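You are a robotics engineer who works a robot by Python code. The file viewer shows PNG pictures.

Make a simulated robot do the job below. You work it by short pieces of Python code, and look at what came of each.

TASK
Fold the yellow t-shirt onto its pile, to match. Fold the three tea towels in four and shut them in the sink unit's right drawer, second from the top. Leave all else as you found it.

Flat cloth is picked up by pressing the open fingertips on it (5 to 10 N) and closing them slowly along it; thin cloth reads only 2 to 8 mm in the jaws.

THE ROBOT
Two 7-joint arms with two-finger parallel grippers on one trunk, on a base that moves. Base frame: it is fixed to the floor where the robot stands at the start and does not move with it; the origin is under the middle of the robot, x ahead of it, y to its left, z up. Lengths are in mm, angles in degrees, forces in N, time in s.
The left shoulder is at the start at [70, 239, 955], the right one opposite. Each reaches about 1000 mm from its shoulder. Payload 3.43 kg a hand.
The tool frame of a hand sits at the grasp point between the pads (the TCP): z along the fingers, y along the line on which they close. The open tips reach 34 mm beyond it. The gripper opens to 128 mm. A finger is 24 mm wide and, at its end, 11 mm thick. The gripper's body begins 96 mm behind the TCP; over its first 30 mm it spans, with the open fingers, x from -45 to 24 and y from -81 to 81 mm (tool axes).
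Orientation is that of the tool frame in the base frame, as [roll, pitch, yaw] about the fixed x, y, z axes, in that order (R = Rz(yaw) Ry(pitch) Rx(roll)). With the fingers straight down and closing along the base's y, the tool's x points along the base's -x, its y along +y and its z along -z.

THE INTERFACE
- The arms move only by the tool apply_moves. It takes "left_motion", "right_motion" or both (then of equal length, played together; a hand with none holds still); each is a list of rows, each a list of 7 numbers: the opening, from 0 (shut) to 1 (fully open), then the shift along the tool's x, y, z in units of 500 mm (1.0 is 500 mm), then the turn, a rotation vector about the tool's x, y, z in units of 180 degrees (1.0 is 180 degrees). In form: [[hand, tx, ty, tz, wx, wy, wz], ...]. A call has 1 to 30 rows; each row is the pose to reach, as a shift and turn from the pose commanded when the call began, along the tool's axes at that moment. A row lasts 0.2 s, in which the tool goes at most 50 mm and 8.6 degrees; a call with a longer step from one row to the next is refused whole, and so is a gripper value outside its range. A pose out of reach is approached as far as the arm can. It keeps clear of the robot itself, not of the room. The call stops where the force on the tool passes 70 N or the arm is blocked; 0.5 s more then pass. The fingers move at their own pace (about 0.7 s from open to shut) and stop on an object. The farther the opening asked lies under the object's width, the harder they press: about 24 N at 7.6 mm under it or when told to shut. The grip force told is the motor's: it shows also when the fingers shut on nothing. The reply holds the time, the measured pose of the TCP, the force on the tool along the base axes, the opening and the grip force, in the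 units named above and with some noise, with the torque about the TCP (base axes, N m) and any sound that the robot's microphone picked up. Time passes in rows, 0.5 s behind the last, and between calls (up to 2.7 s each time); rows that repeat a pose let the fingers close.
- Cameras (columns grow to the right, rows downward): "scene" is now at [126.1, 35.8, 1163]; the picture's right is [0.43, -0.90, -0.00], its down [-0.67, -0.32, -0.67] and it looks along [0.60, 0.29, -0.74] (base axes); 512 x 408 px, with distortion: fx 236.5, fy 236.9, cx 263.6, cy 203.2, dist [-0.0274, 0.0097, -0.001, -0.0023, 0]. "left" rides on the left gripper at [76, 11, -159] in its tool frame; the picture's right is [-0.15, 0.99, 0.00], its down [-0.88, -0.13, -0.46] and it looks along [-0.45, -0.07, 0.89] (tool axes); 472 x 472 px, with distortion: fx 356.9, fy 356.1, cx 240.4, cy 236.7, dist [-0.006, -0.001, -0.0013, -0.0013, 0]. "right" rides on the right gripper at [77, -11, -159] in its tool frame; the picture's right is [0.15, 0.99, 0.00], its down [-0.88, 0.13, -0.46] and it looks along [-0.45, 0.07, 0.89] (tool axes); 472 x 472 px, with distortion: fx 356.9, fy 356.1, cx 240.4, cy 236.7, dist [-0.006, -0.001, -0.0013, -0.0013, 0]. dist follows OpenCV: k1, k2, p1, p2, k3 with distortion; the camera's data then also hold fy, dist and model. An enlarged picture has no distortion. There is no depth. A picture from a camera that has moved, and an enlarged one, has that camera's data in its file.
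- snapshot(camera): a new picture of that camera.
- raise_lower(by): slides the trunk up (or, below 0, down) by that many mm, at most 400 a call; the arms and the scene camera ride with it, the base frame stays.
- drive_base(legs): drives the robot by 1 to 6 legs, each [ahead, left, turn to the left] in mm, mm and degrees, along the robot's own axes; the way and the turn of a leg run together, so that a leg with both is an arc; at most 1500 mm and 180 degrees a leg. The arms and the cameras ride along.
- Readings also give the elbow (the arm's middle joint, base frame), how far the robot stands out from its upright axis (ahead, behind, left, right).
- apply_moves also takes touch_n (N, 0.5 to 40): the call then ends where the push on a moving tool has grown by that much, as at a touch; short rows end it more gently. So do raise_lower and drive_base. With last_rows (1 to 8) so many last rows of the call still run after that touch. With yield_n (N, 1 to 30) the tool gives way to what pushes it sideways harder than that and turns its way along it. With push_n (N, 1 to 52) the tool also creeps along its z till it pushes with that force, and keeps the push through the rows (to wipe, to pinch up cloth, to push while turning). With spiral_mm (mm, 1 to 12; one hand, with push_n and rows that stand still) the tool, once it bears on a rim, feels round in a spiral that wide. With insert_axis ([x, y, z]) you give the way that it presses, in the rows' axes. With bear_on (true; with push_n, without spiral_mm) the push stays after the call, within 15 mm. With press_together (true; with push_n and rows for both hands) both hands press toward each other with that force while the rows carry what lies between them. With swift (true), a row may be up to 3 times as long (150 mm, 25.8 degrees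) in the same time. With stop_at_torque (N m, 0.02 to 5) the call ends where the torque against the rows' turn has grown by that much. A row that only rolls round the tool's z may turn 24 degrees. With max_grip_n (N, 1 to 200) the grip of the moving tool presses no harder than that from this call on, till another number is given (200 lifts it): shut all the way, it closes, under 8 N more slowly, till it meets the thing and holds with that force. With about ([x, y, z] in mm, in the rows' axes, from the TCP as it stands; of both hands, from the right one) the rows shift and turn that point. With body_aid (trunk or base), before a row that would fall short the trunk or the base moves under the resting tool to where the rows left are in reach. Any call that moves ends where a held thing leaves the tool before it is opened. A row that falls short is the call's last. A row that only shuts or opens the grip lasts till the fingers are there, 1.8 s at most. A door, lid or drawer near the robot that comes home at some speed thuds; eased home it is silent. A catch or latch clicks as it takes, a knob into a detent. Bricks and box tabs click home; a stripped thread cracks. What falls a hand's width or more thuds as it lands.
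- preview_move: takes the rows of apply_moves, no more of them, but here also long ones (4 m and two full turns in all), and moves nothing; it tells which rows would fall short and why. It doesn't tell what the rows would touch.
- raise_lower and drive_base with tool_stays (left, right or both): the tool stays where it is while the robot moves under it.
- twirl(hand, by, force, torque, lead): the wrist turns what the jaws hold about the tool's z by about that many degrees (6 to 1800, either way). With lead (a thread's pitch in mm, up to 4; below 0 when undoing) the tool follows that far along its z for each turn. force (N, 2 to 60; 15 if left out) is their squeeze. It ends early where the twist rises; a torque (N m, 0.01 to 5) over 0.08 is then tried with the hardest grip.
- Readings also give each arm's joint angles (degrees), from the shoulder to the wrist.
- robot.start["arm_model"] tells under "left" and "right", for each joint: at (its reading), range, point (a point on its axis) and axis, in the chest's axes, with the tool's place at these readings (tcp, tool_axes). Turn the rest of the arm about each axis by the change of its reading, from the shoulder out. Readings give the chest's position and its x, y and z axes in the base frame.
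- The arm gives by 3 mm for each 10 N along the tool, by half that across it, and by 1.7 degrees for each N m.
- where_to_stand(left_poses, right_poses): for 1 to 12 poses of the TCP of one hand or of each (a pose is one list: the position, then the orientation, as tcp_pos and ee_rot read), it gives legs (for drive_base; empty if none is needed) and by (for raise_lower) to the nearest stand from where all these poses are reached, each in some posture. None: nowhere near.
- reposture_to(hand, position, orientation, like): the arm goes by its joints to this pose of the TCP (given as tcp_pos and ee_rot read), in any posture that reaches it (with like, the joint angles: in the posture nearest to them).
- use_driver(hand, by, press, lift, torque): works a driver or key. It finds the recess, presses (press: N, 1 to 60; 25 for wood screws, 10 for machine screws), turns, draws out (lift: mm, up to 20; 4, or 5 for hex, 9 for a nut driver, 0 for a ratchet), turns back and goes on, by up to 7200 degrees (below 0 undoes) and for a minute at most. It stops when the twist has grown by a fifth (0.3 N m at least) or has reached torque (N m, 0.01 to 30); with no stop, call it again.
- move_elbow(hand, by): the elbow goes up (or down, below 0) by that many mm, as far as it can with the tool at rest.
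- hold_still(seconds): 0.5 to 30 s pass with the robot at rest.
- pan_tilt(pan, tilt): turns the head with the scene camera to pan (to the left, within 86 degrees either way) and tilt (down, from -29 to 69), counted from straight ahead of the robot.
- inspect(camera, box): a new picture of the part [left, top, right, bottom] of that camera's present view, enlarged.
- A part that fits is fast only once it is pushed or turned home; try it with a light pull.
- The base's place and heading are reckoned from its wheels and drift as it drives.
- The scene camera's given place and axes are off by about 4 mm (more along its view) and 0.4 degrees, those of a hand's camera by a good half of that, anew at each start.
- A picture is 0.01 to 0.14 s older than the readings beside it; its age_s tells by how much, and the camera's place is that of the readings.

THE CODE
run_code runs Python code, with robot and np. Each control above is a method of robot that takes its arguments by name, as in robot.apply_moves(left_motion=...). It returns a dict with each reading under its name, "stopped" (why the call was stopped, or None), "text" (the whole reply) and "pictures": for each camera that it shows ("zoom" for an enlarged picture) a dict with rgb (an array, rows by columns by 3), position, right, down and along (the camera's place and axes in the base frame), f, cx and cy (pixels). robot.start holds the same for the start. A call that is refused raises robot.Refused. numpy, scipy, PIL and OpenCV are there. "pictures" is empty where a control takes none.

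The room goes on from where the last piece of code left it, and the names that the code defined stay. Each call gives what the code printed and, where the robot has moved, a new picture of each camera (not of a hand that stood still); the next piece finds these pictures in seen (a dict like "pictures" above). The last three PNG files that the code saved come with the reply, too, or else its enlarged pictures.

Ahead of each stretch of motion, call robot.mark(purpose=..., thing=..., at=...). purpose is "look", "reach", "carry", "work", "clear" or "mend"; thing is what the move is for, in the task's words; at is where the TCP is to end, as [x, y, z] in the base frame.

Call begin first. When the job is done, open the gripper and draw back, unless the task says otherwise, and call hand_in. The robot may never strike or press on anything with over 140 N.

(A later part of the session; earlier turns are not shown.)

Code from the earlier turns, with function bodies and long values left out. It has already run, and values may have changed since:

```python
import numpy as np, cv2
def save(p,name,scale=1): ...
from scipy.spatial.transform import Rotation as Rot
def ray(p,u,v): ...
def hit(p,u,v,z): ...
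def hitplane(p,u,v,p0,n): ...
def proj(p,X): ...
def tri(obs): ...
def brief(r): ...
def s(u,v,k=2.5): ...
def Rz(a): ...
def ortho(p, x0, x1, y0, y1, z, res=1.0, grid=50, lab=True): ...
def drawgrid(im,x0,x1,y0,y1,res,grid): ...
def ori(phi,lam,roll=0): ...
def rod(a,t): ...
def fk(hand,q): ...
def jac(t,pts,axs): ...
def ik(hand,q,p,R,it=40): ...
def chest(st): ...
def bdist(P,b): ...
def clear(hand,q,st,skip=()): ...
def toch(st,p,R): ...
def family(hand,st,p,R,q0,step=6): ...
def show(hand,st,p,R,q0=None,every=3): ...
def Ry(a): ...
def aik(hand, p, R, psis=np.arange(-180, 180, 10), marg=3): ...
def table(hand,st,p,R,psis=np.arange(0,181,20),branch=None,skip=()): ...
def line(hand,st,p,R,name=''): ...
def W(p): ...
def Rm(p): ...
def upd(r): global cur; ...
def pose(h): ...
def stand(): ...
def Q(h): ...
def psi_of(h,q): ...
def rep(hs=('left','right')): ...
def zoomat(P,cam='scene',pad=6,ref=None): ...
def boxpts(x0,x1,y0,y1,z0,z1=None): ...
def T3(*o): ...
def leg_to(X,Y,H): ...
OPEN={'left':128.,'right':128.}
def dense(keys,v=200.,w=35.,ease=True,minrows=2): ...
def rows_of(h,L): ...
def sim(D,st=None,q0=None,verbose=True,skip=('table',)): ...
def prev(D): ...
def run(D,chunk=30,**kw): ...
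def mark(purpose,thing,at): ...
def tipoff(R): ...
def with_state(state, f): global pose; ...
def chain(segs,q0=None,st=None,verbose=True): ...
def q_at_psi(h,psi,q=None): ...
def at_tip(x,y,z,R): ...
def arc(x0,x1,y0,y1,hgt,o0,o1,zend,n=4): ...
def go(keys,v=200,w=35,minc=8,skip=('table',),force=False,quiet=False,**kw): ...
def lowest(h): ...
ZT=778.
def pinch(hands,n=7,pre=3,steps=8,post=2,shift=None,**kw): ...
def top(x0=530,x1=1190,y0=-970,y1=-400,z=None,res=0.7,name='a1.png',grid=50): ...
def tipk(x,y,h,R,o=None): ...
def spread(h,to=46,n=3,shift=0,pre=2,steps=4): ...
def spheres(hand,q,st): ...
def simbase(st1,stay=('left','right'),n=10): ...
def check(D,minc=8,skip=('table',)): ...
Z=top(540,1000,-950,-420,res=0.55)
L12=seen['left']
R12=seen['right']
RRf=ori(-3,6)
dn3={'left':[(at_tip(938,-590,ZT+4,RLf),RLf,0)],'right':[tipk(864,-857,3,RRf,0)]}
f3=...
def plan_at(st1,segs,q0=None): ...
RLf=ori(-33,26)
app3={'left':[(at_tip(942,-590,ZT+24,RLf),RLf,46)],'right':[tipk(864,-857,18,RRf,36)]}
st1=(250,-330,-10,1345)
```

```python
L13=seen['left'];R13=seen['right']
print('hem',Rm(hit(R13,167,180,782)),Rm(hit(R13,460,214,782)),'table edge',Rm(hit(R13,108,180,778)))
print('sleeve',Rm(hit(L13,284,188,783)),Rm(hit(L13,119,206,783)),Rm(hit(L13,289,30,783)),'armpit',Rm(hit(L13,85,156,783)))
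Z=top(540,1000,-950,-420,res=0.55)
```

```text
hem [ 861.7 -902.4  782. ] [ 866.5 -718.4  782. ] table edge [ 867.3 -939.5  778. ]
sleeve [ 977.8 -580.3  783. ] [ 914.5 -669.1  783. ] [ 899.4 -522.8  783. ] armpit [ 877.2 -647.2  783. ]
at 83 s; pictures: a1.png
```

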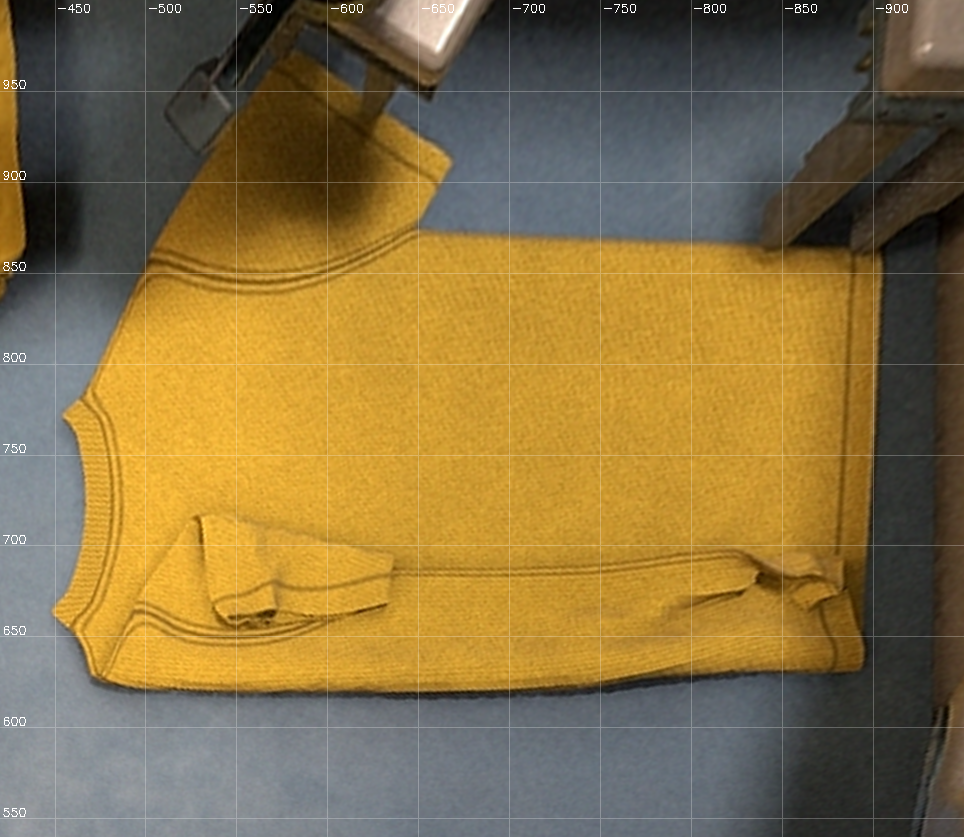

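```python
mark('work','the yellow t-shirt',(861,-857,816))
RRf=ori(-1.5,6); RLf=ori(-35,26)
r=go({'left':[(at_tip(940,-592,ZT+5,RLf),RLf,40)],'right':[tipk(864,-858,5.5,RRf,35)]},v=50,minc=5)
r=pinch(('left','right'),pre=3,steps=4,post=1)
Z=top(540,1000,-950,-420,res=0.55)
```

```text
left rows 4 err 0.1 clear (27, 'shelf', 'fore', 0) table (124, 3) psi 87..88 end 87 lim 18 q [  65.   -5. -101.   53.   54.  -49.   48.]
right rows 4 err 0.1 clear (14, 'wallR', 'body', 0) table (138, 3) psi 33..33 end 33 lim 24 q [ 36.  25. -17.  64.  31. -90.  -6.]
 arms apart (150, 0)
  >> ["left joints allow a turn about the tool's z of: [230.0, -150.0]", "right joints allow a turn about the tool's z of: [230.0, -180.0]", 'stops so far: 1']
t 84.3 stopped None stand [ 256.2 -335.    -9.8 1345.3]
 l p [ 934.9 -588.6  818.1] z [0.36, -0.26, -0.9] y [0.58, 0.82, -0.0] F [ 0.2 -0.   0.4] w 39.7 g 0.1
    q [  65.   -4. -100.   54.   53.  -50.   49.] psi 87 clear (36, 'shelf', 'fore')
 r p [ 860.7 -858.1  817.4] z [0.1, -0.0, -0.99] y [0.02, 1.0, 0.0] F [ 0.2 -1.2  2.1] w 33.6 g 0.0
    q [ 36.  26. -16.  65.  31. -90.  -6.] psi 33 clear (12, 'wallR', 'body')
['stops so far: 1']
t 91.5 stopped None stand [ 254.8 -334.2   -9.8 1345.3]
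 l p [ 936.9 -589.4  817.2] z [0.36, -0.26, -0.9] y [0.58, 0.82, -0.0] F [-1.2  0.6  7. ] w 4.2 g 8.1
    q [  65.   -5. -100.   52.   53.  -49.   48.] psi 87 clear (37, 'shelf', 'fore')
 r p [ 861.1 -858.3  817.2] z [0.11, -0.0, -0.99] y [0.02, 1.0, 0.0] F [ 0.2 -0.8  6.4] w 3.6 g 23.2
    q [ 36.  26. -16.  65.  31. -90.  -6.] psi 33 clear (12, 'wallR', 'body')
[array([ 941.9, -593.1,  782.3]), array([ 854.9, -858.1,  782.3])]
at 92 s; pictures: scene, right, left, a1.png
```

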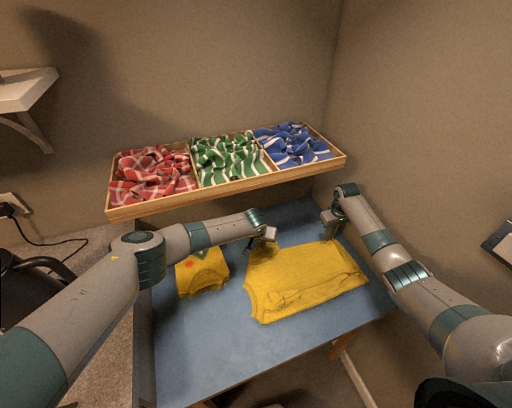

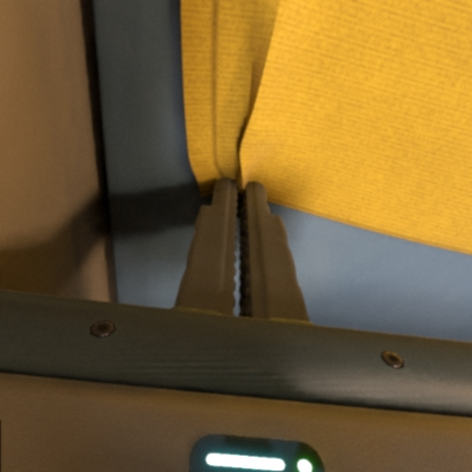

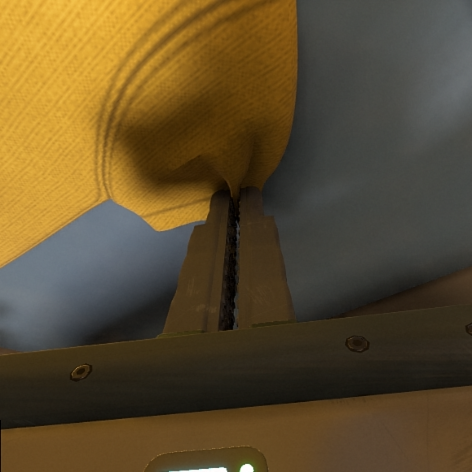

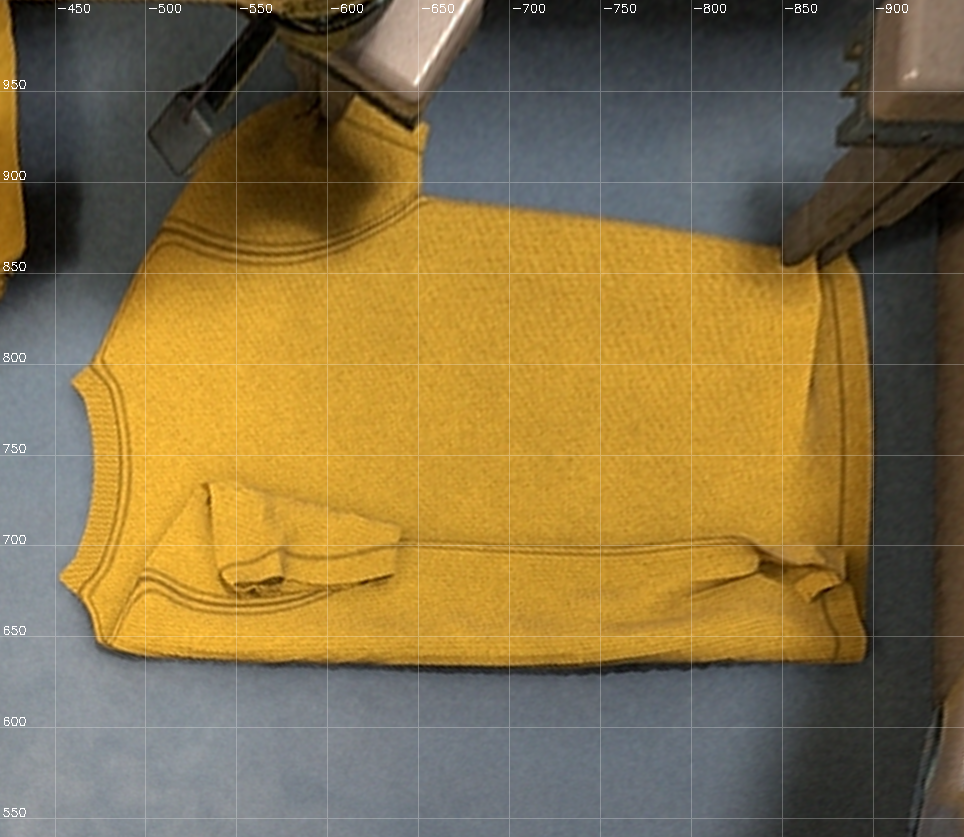

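```python
f3={'left':[tipk(930,-590,50,ori(-30,32)),tipk(865,-585,100,ori(-18,38)),tipk(785,-580,88,ori(-3,40)),tipk(730,-575,36,ori(8,38))],
    'right':[tipk(858,-857,22,ori(-4,14)),tipk(835,-857,44,ori(-6,24)),tipk(806,-857,38,ori(-8,33)),tipk(795,-857,24,ori(-8,38))]}
mark('work','the yellow t-shirt',f3['right'][-1][0])
r=go(f3,v=120,w=22,minc=5)
Z=top(540,1000,-950,-420,res=0.55)
```

```text
left rows 15 err 0.1 clear (38, 'shelf', 'fore', 1) table (120, 14) psi 68..87 end 68 lim 12 q [  52.  -11. -102.   83.   20. -102.  117.]
right rows 15 err 0.1 clear (13, 'wallR', 'body', 0) table (108, 14) psi 33..38 end 38 lim 26 q [  3.  29.  -1. 101.  27. -64.   5.]
 arms apart (109, 14)
  >> ["left joints allow a turn about the tool's z of: [140.0, -80.0]", "right joints allow a turn about the tool's z of: [130.0, -290.0]", 'stops so far: 1']
t 95.1 stopped None stand [ 254.1 -335.4   -9.8 1346.4]
 l p [ 708.7 -578.9  837.6] z [0.61, 0.09, -0.79] y [-0.14, 0.99, 0.01] F [ 0.5  0.5 -0.5] w 4.0 g 8.1
    q [  51.  -12. -102.   83.   19. -102.  117.] psi 68 clear (119, 'table', 'cam')
 r p [ 773.4 -853.6  825.4] z [0.61, -0.09, -0.79] y [0.14, 0.99, -0.0] F [ 0.9 -2.3  3.1] w 3.6 g 23.9
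    q [  3.  29.  -1. 101.  26. -64.   5.] psi 38 clear (24, 'wallR', 'body')
at 95 s; pictures: scene, right, left, a1.png
```

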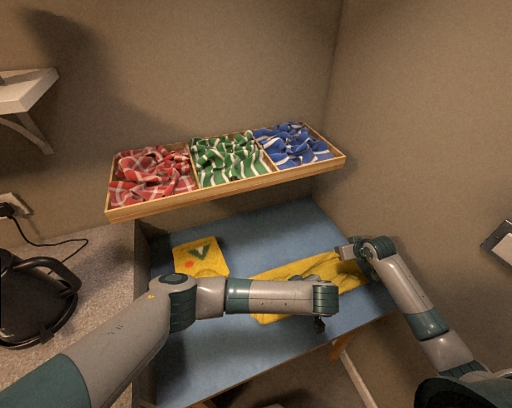

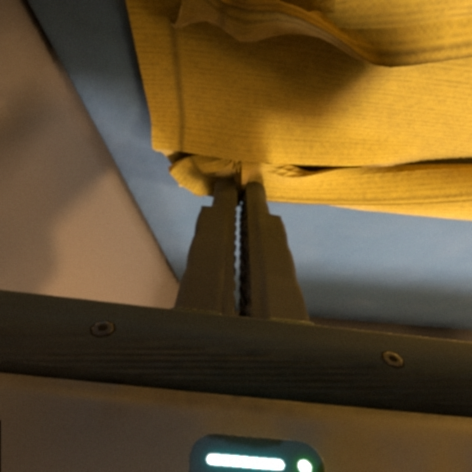

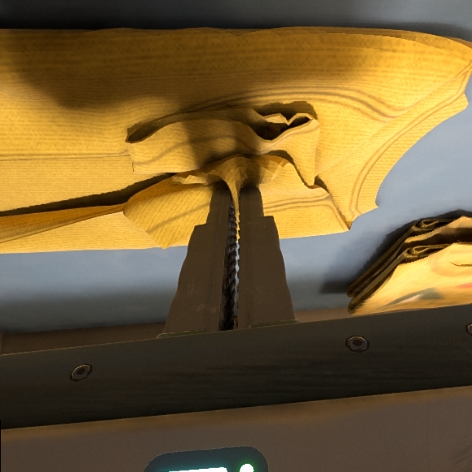

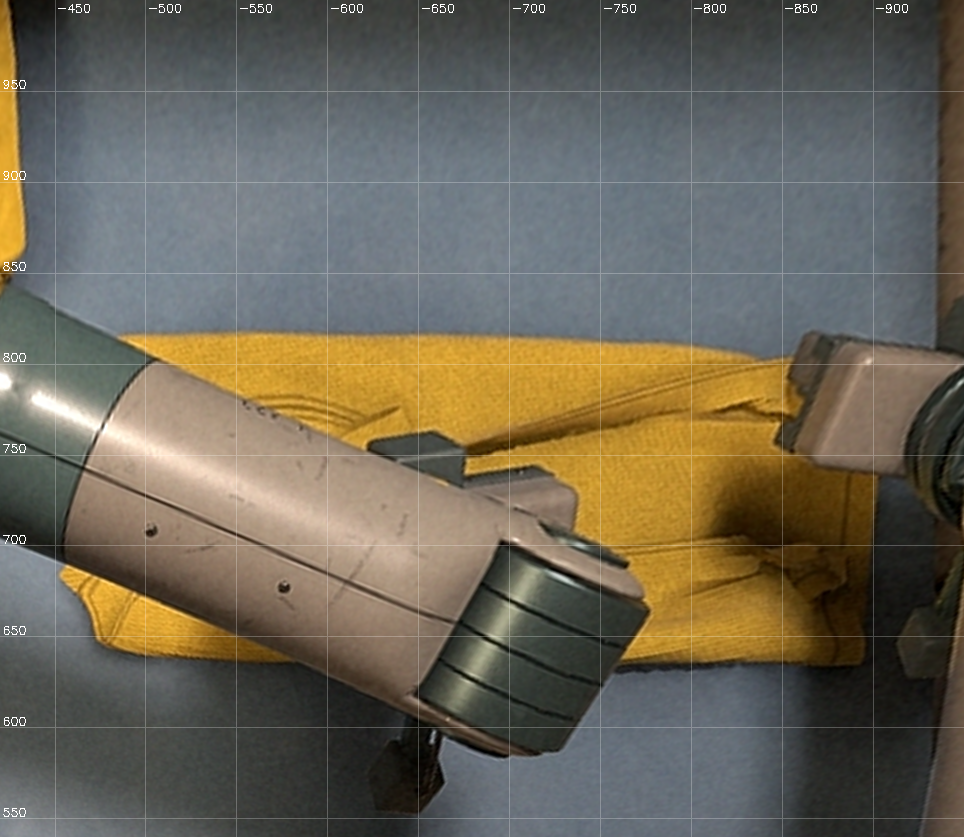

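```python
mark('work','the yellow t-shirt',(750,-857,820))
r=go({'left':[tipk(728,-575,28,ori(8,38))],'right':[tipk(772,-859,19,ori(-8,44))]},v=70,minc=5)
mark('clear','the yellow t-shirt',(690,-800,900))
r=go({'left':[tipk(727,-575,28,ori(8,38),46),tipk(715,-570,60,ori(6,36),50),tipk(700,-450,150,ori(0,30),60)],
      'right':[tipk(771,-859,19,ori(-8,44),36),tipk(762,-857,42,ori(-10,44),40),tipk(760,-835,90,ori(-35,42),44)]},v=150,minc=5)
Z=top(540,1000,-950,-420,res=0.55); save(Z,'a2.png',2)
```

```text
left rows 4 err 0.0 clear (137, 'counter', 'elbow', 2) table (112, 3) psi 68..68 end 68 lim 12 q [  51.  -11. -102.   83.   19. -101.  117.]
right rows 4 err 0.1 clear (26, 'wallR', 'body', 0) table (83, 3) psi 38..40 end 40 lim 41 q [ -4.  29.   2. 103.  26. -55.   4.]
 arms apart (106, 0)
  >> ["left joints allow a turn about the tool's z of: [140.0, -70.0]", "right joints allow a turn about the tool's z of: [140.0, -300.0]", 'stops so far: 1']
t 96.5 stopped None stand [ 254.  -335.1   -9.8 1346.4]
 l p [ 707.6 -577.4  833.1] z [0.61, 0.09, -0.79] y [-0.14, 0.99, -0.0] F [ 0.1  0.1 -0.2] w 4.0 g 8.1
    q [  51.  -11. -102.   83.   19. -101.  117.] psi 67 clear (116, 'table', 'cam')
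 r p [ 748.9 -856.1  822.6] z [0.69, -0.09, -0.72] y [0.14, 0.99, 0.0] F [ 1.3 -0.9  3.4] w 3.6 g 23.9
    q [ -4.  29.   2. 104.  27. -55.   4.] psi 40 clear (24, 'wallR', 'body')
left rows 11 err 0.0 clear (48, 'shelf', 'elbow', 10) table (112, 1) psi 67..79 end 79 lim 6 q [  66.    6. -101.  122.   38. -109.  123.]
right rows 11 err 0.0 clear (25, 'wallR', 'body', 0) table (83, 1) psi 17..40 end 17 lim 26 q [  1.  14.   3. 118.  -4. -82.  26.]
 arms apart (110, 2)
  >> ["left joints allow a turn about the tool's z of: [180.0, -50.0]", "right joints allow a turn about the tool's z of: [60.0, -300.0]", 'stops so far: 1']
t 99.5 stopped None stand [ 254.6 -334.1   -9.8 1345.1]
 l p [ 682.2 -450.4  957.3] z [0.5, 0.0, -0.86] y [-0.0, 1.0, 0.0] F [-0.2  0.1 -0.9] w 58.4 g 0.1
    q [  74.    3. -108.  122.   44. -104.  132.] psi 90 clear (35, 'shelf', 'elbow')
 r p [ 741.7 -822.1  892.2] z [0.55, -0.38, -0.74] y [0.57, 0.82, -0.0] F [ 1.9 -2.7  0.6] w 44.3 g 0.0
    q [  2.  14.   3. 118.  -4. -82.  26.] psi 17 clear (93, 'wallR', 'body')
at 99 s; pictures: scene, right, left, a1.png, a2.png
```

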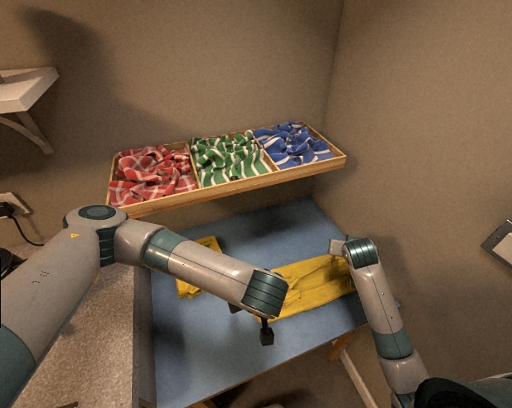

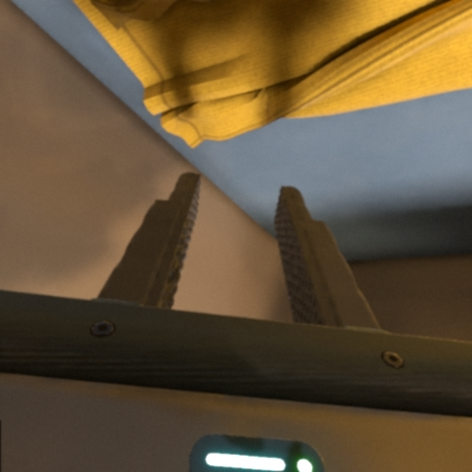

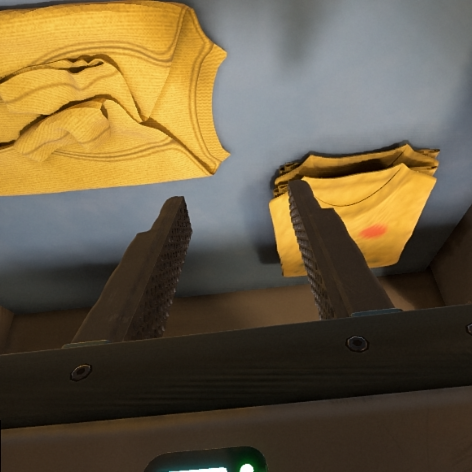

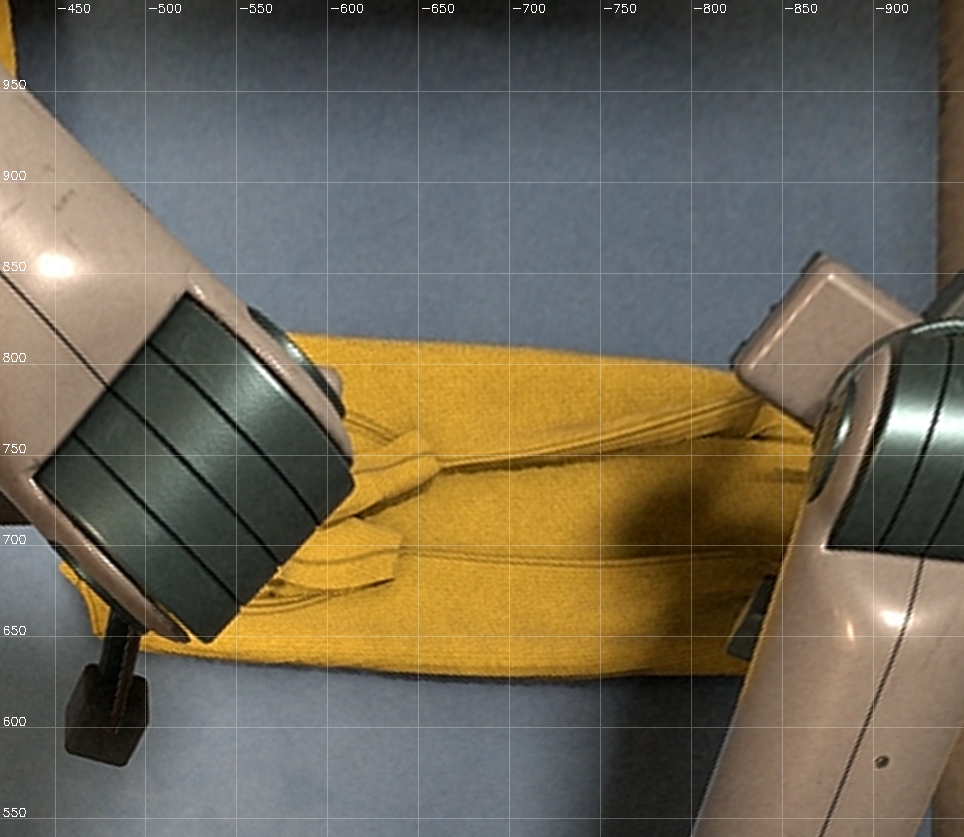

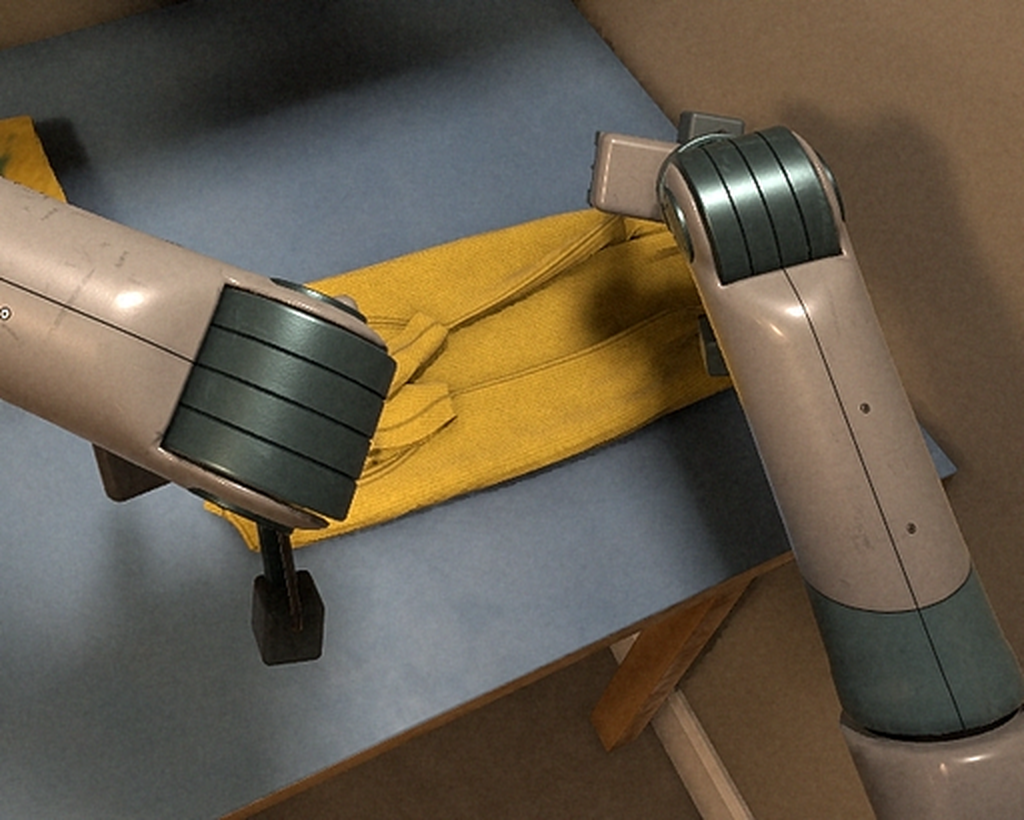

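```python
L14=seen['left'];R14=seen['right']
save(ortho(L14,600,1100,-680,-200,784,0.55),'a1.png'); save(ortho(R14,600,860,-950,-680,784,0.35,20),'a2.png')
a=robot.inspect(camera='right',box=[60,0,330,200])['pictures']['zoom']; save(a,'a3.png',2)
```

```text
at 99 s; pictures: a1.png, a2.png, a3.png
```

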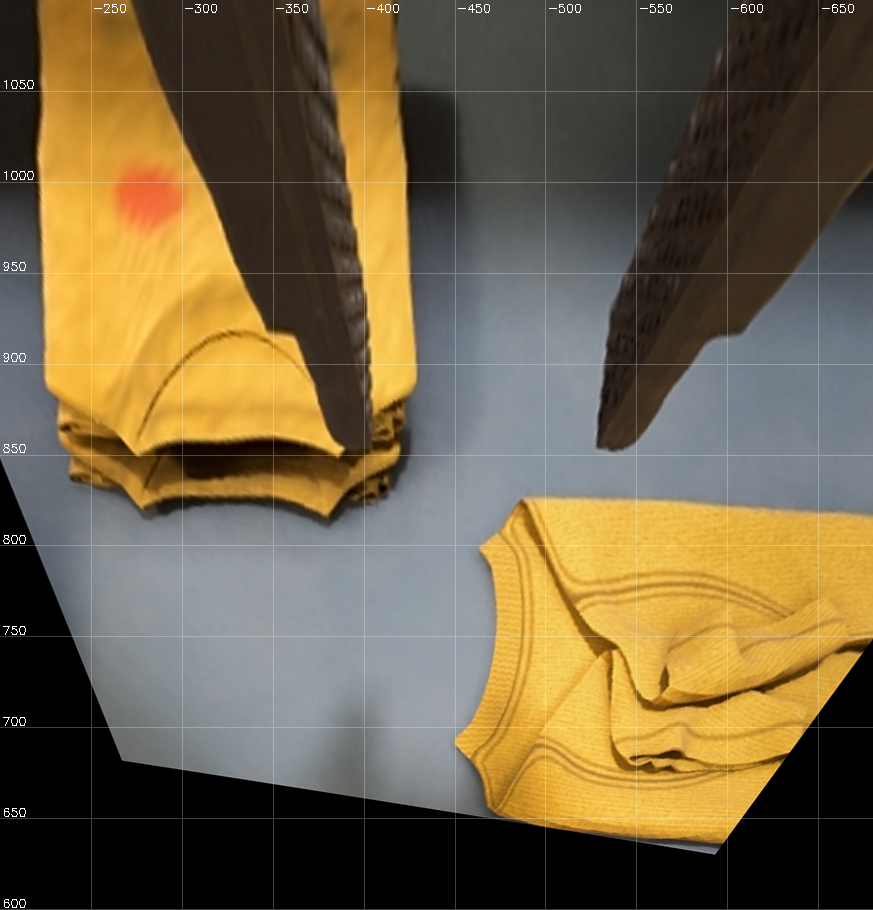

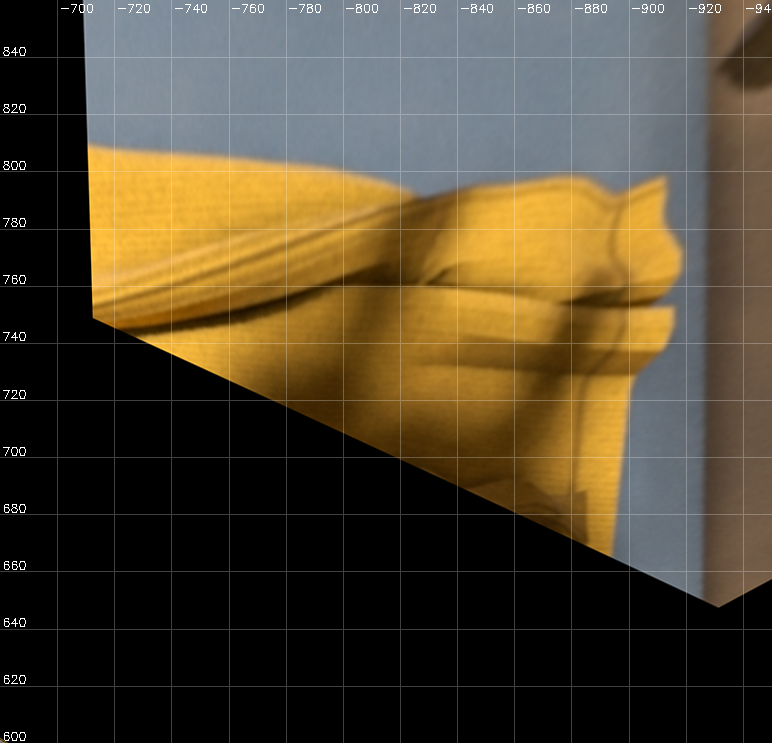

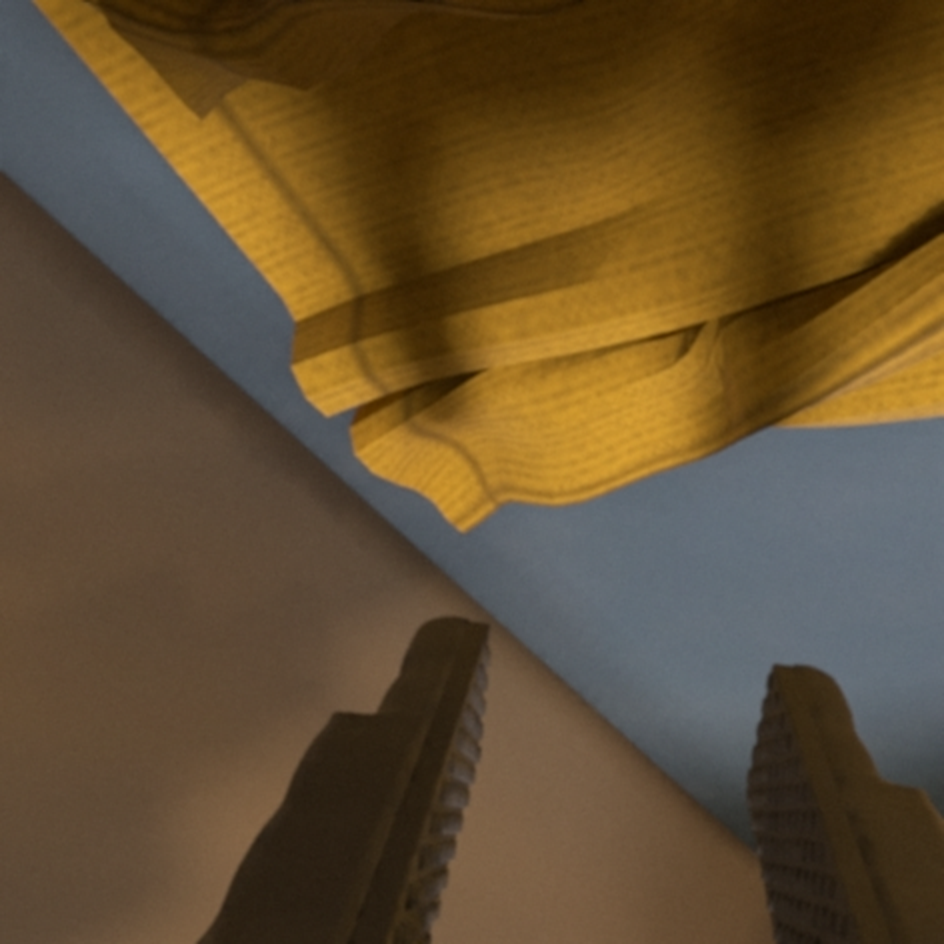

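```python
Rh=ori(-90,22)
a1={'right':[tipk(778,-870,55,ori(-70,28),46),tipk(780,-880,30,Rh,46)]}
a2={'right':[tipk(780,-880,6,Rh,0)]}
a3={'right':[tipk(795,-880,40,Rh,0),tipk(765,-880,42,Rh,0),tipk(748,-880,16,Rh,0)]}
chain([a1,a2,a3])
```

```text
right rows 11 err 0.1 clear (61, 'shelf', 'wrist', 10) table (121, 7) psi -6..17 end -6 lim 15 q [  25.    2.   15.   85.  -25. -100.   59.]
 arms apart (88, 10)
right rows 4 err 0.1 clear (63, 'shelf', 'wrist', 0) table (123, 2) psi -6..-6 end -6 lim 16 q [ 24.   1.  15.  83. -25. -96.  60.]
 arms apart (88, 0)
right rows 6 err 0.0 clear (52, 'shelf', 'wrist', 2) table (120, 4) psi -6..-5 end -5 lim 13 q [  21.    1.   16.   90.  -24. -100.   58.]
 arms apart (84, 1)
at 99 s; pictures: none, as the robot has not moved
```

```python
mark('mend','the yellow t-shirt',a1['right'][-1][0])
r=go(a1,v=150,w=40)
Z=zoomat(boxpts(620,830,-930,-760,780,800)); save(Z,'a1.png',2)
R15=robot.snapshot(camera='right')['pictures']['right']; save(R15,'a2.png',2)
```

```text
right rows 10 err 0.1 clear (61, 'shelf', 'wrist', 9) table (121, 6) psi -6..17 end -6 lim 15 q [  25.    2.   15.   85.  -25. -100.   59.]
 arms apart (88, 9)
  >> ["right joints allow a turn about the tool's z of: [100.0, -290.0]", 'stops so far: 1']
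t 102.0 stopped None stand [ 255.6 -334.    -9.8 1345.1]
 r p [ 779.9 -867.   839.3] z [0.0, -0.37, -0.93] y [1.0, -0.0, 0.0] F [ 0.9 -2.5  0.3] w 44.3 g 0.1
    q [  25.    1.   16.   86.  -26. -100.   58.] psi -6 clear (59, 'shelf', 'wrist')
at 102 s; pictures: scene, right, a1.png, a2.png
```

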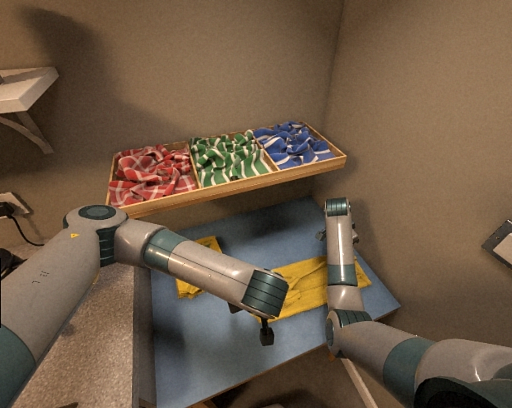

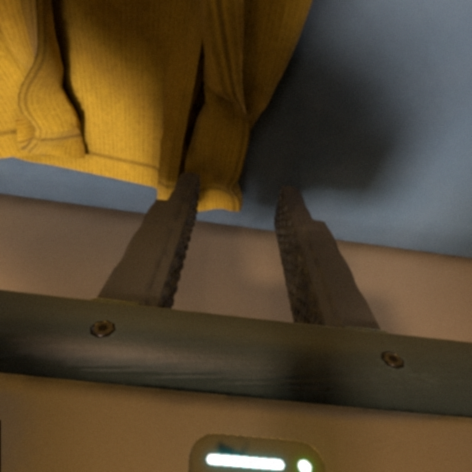

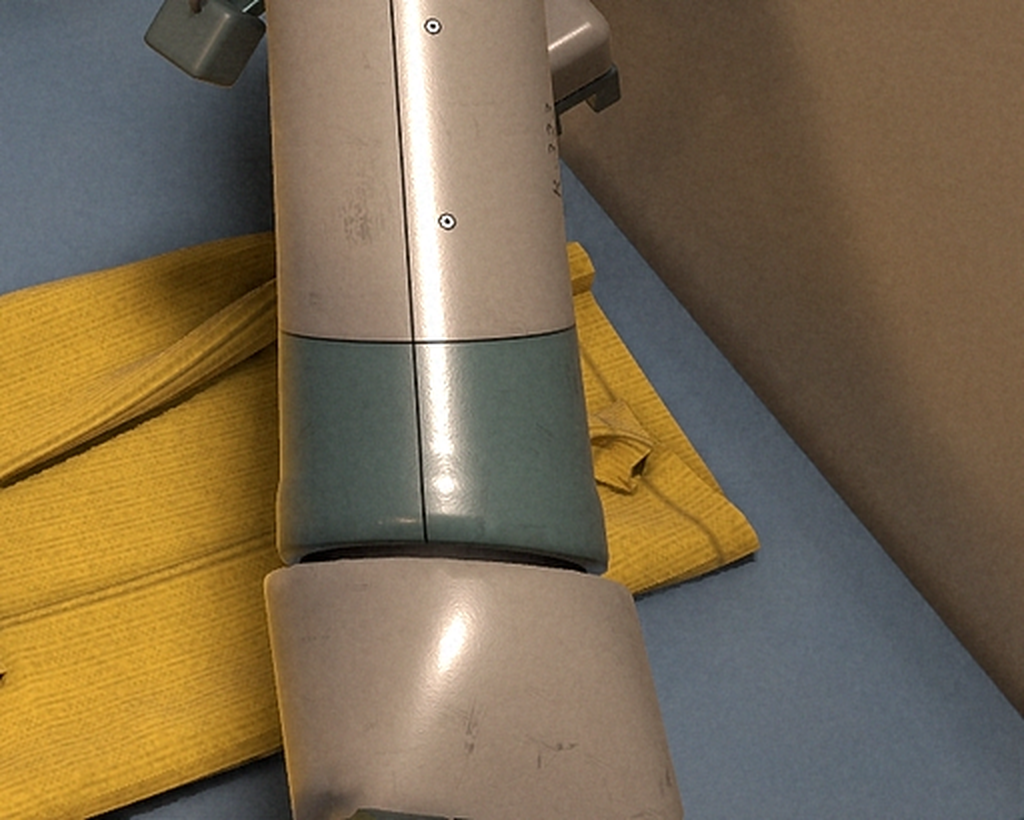

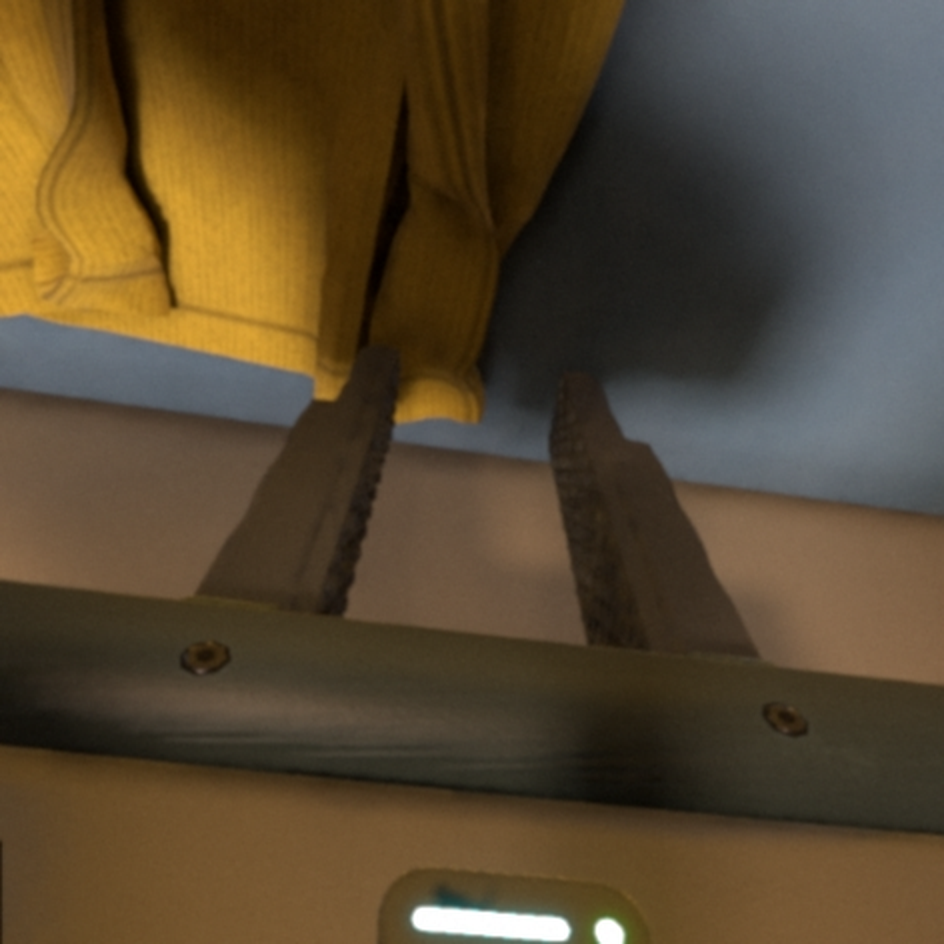

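```python
print('corner',T3((R15,*s(483,422,2)),(a,*s(464,532,2))))
print('stitch at edge',T3((R15,*s(476,368,2)),(a,*s(497,503,2))))
print('ridge1',T3((R15,*s(314,398,2)),(a,*s(291,368,2))))
print('cross',T3((R15,*s(498,255,2)),(a,*s(775,427,2))))
for z in (783,790): print([Rm(hit(R15,*s(*q,2),z)).round(0) for q in [(410,180),(370,330),(170,305),(40,290),(315,372),(497,240),(625,0)]])
```

```text
corner ([783.2, -897.6, 797.0], [1.0, 1.0])
stitch at edge ([778.2, -882.5, 794.1], [4.3, 4.3])
ridge1 ([729.1, -899.2, 795.0], [1.3, 1.3])
cross ([777.8, -826.0, 801.1], [6.6, 6.6])
[array([ 754., -827.,  783.]), array([ 745., -877.,  783.]), array([ 684., -878.,  783.]), array([ 646., -879.,  783.]), array([ 727., -897.,  783.]), array([ 779., -840.,  783.]), array([ 797., -781.,  783.])]
[array([ 755., -824.,  790.]), array([ 746., -871.,  790.]), array([ 688., -873.,  790.]), array([ 651., -874.,  790.]), array([ 729., -891.,  790.]), array([ 778., -836.,  790.]), array([ 796., -779.,  790.])]
at 102 s; pictures: none, as the robot has not moved
```

```python
mark('mend','the yellow t-shirt',(770,-867,820))
r=go({'right':[(at_tip(775,-872,795,Rh),Rh,38),(at_tip(775,-872,787,Rh),Rh,38)]},v=60,quiet=True)
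p,R=pose('right')
r=go({'right':[(p+[-5,0,0],None,16),(p+[-9,0,0],None,0)]},v=15,quiet=True)
r=upd(robot.apply_moves(right_motion=[[0,0,0,0,0,0,0]])); rep(('right',))
```

```text
>> ["right joints allow a turn about the tool's z of: [100.0, -290.0]", 'stops so far: 1']
  >> ["right joints allow a turn about the tool's z of: [90.0, -290.0]", 'stops so far: 1']
t 109.9 stopped None stand [ 255.6 -333.8   -9.8 1345.1]
 r p [ 766.3 -868.2  823. ] z [-0.0, -0.38, -0.93] y [1.0, -0.0, -0.0] F [ 2.  -2.   2.6] w 2.9 g 11.7
    q [ 23.   1.  16.  87. -25. -98.  58.] psi -6 clear (77, 'wallR', 'body')
at 110 s; pictures: scene, right
```

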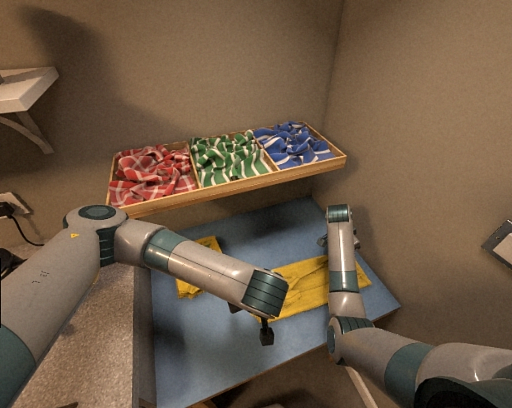

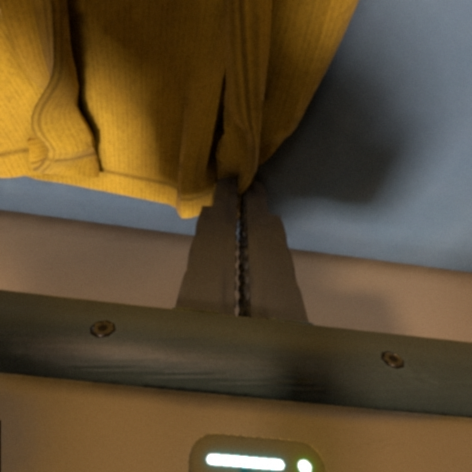

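```python
mark('mend','the yellow t-shirt',(755,-867,830))
r=go({'right':[tipk(790,-880,32,Rh),tipk(815,-880,44,Rh),tipk(785,-880,56,Rh)]},v=90)
```

```text
right rows 8 err 0.1 clear (25, 'shelf', 'wrist', 4) table (121, 0) psi -7..-6 end -6 lim 12 q [  27.    1.   15.   87.  -26. -103.   57.]
 arms apart (75, 4)
  >> ["right joints allow a turn about the tool's z of: [100.0, -290.0]", 'stops so far: 1']
t 112.0 stopped None stand [ 255.8 -334.1   -9.8 1345.4]
 r p [ 784.7 -867.1  864.7] z [-0.0, -0.37, -0.93] y [1.0, -0.0, -0.0] F [ 0.6 -2.   0.2] w 2.9 g 11.4
    q [  27.    2.   15.   88.  -26. -103.   57.] psi -6 clear (42, 'shelf', 'wrist')
at 112 s; pictures: scene, right
```

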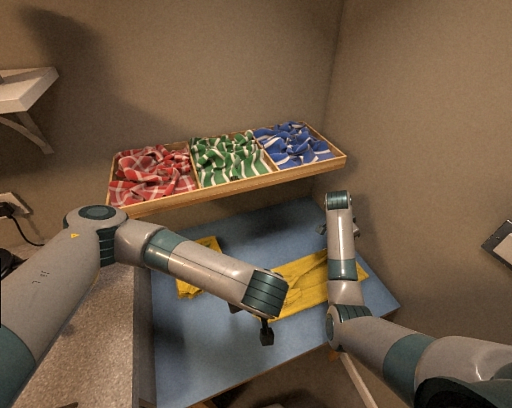

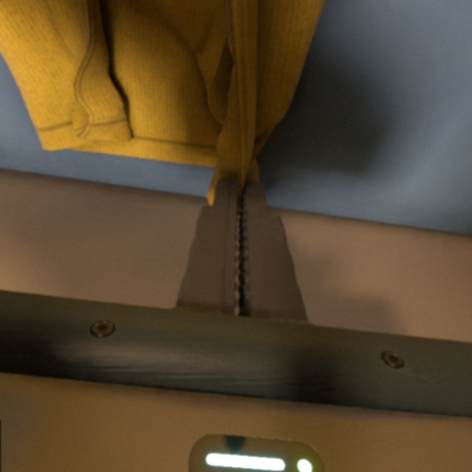

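```python
R16=seen['right']
print([Rm(hit(R16,*q,783)).round(0) for q in [(41,149),(0,30),(216,166),(258,160),(325,0),(131,138)]])
Z=top(540,1000,-950,-420,res=0.55)
```

```text
[array([ 647., -902.,  783.]), array([ 647., -825.,  783.]), array([ 768., -895.,  783.]), array([ 796., -885.,  783.]), array([ 812., -786.,  783.]), array([ 710., -882.,  783.])]
at 112 s; pictures: a1.png
```

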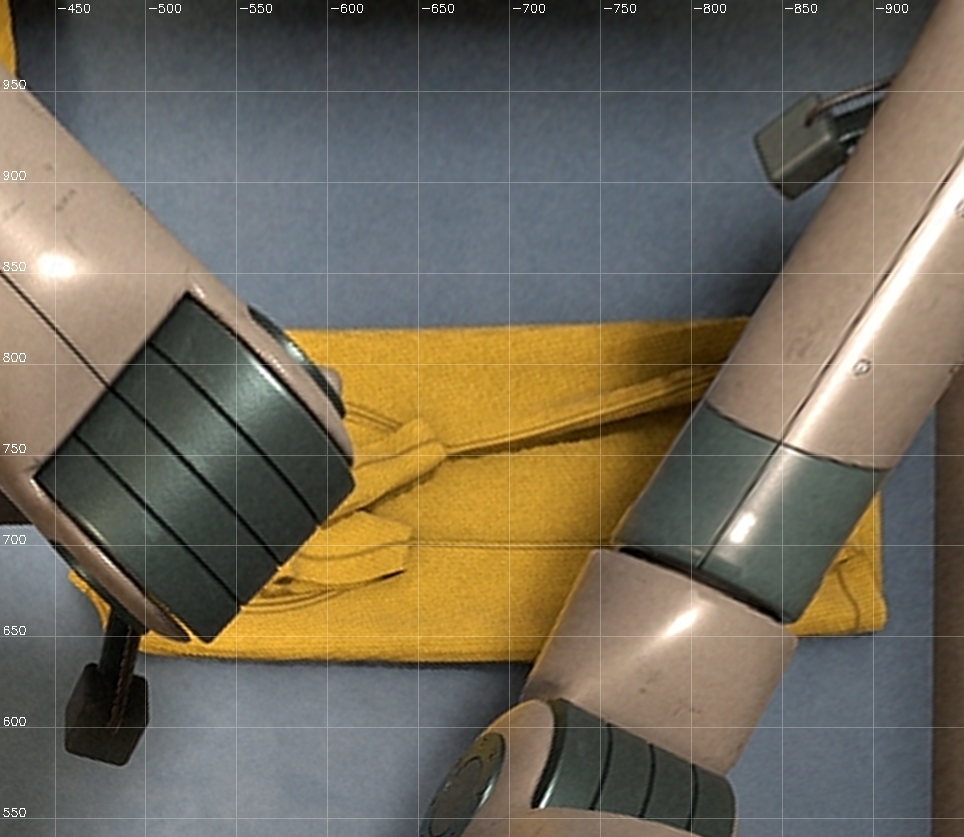

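```python
def tilt(R,axis,deg): return Rot.from_rotvec(np.array(axis,float)*np.radians(deg)).as_matrix()@R
Rt=tilt(Rh,[0,1,0],-18)
print(Rt[:,2])
r=go({'right':[tipk(772,-880,42,tilt(Rh,[0,1,0],-8)),tipk(760,-880,18,Rt)]},v=80)
mark('clear','the yellow t-shirt',(700,-850,880))
r=go({'right':[tipk(748,-880,21,Rt,22),tipk(722,-880,22,Rt,26),tipk(705,-872,70,Rt,36)]},v=70)
```

```text
[ 0.3 -0.4 -0.9]
right rows 6 err 0.1 clear (50, 'shelf', 'wrist', 0) table (114, 5) psi -7..-6 end -7 lim 13 q [ 13.  -1.  21. 100. -16. -86.  60.]
 arms apart (87, 0)
  >> ["right joints allow a turn about the tool's z of: [30.0, -340.0]", 'stops so far: 1']
t 113.6 stopped None stand [ 255.3 -333.9   -9.8 1345.5]
 r p [ 750.7 -867.8  826. ] z [0.29, -0.37, -0.88] y [0.95, -0.0, 0.31] F [ 1.3 -1.8  1. ] w 2.9 g 11.2
    q [ 14.  -1.  21. 101. -15. -86.  59.] psi -7 clear (77, 'wallR', 'body')
right rows 10 err 0.1 clear (78, 'wallR', 'body', 0) table (115, 0) psi -7..-6 end -6 lim 19 q [ 10.  -1.  22. 115. -14. -96.  56.]
 arms apart (114, 0)
  >> ["right joints allow a turn about the tool's z of: [30.0, -320.0]", 'stops so far: 1']
t 116.0 stopped None stand [ 255.  -333.9   -9.8 1345.7]
 r p [ 694.8 -859.2  877.7] z [0.29, -0.38, -0.88] y [0.95, 0.0, 0.31] F [ 0.8 -2.1  0.8] w 35.1 g 0.0
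    q [  9.  -1.  22. 115. -14. -96.  56.] psi -5 clear (86, 'wallR', 'body')
at 116 s; pictures: scene, right
```

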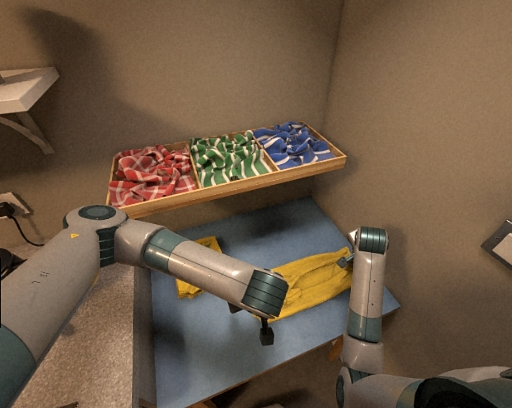

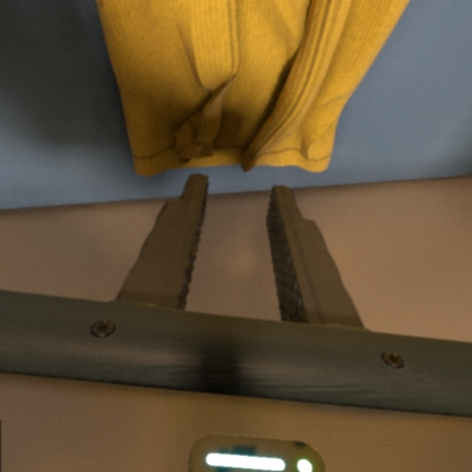

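```python
R17=seen['right']
save(ortho(R17,600,860,-950,-720,785,0.3,20),'a2.png')
Z=top(540,1000,-950,-420,res=0.55)
```

```text
at 116 s; pictures: a2.png, a1.png
```

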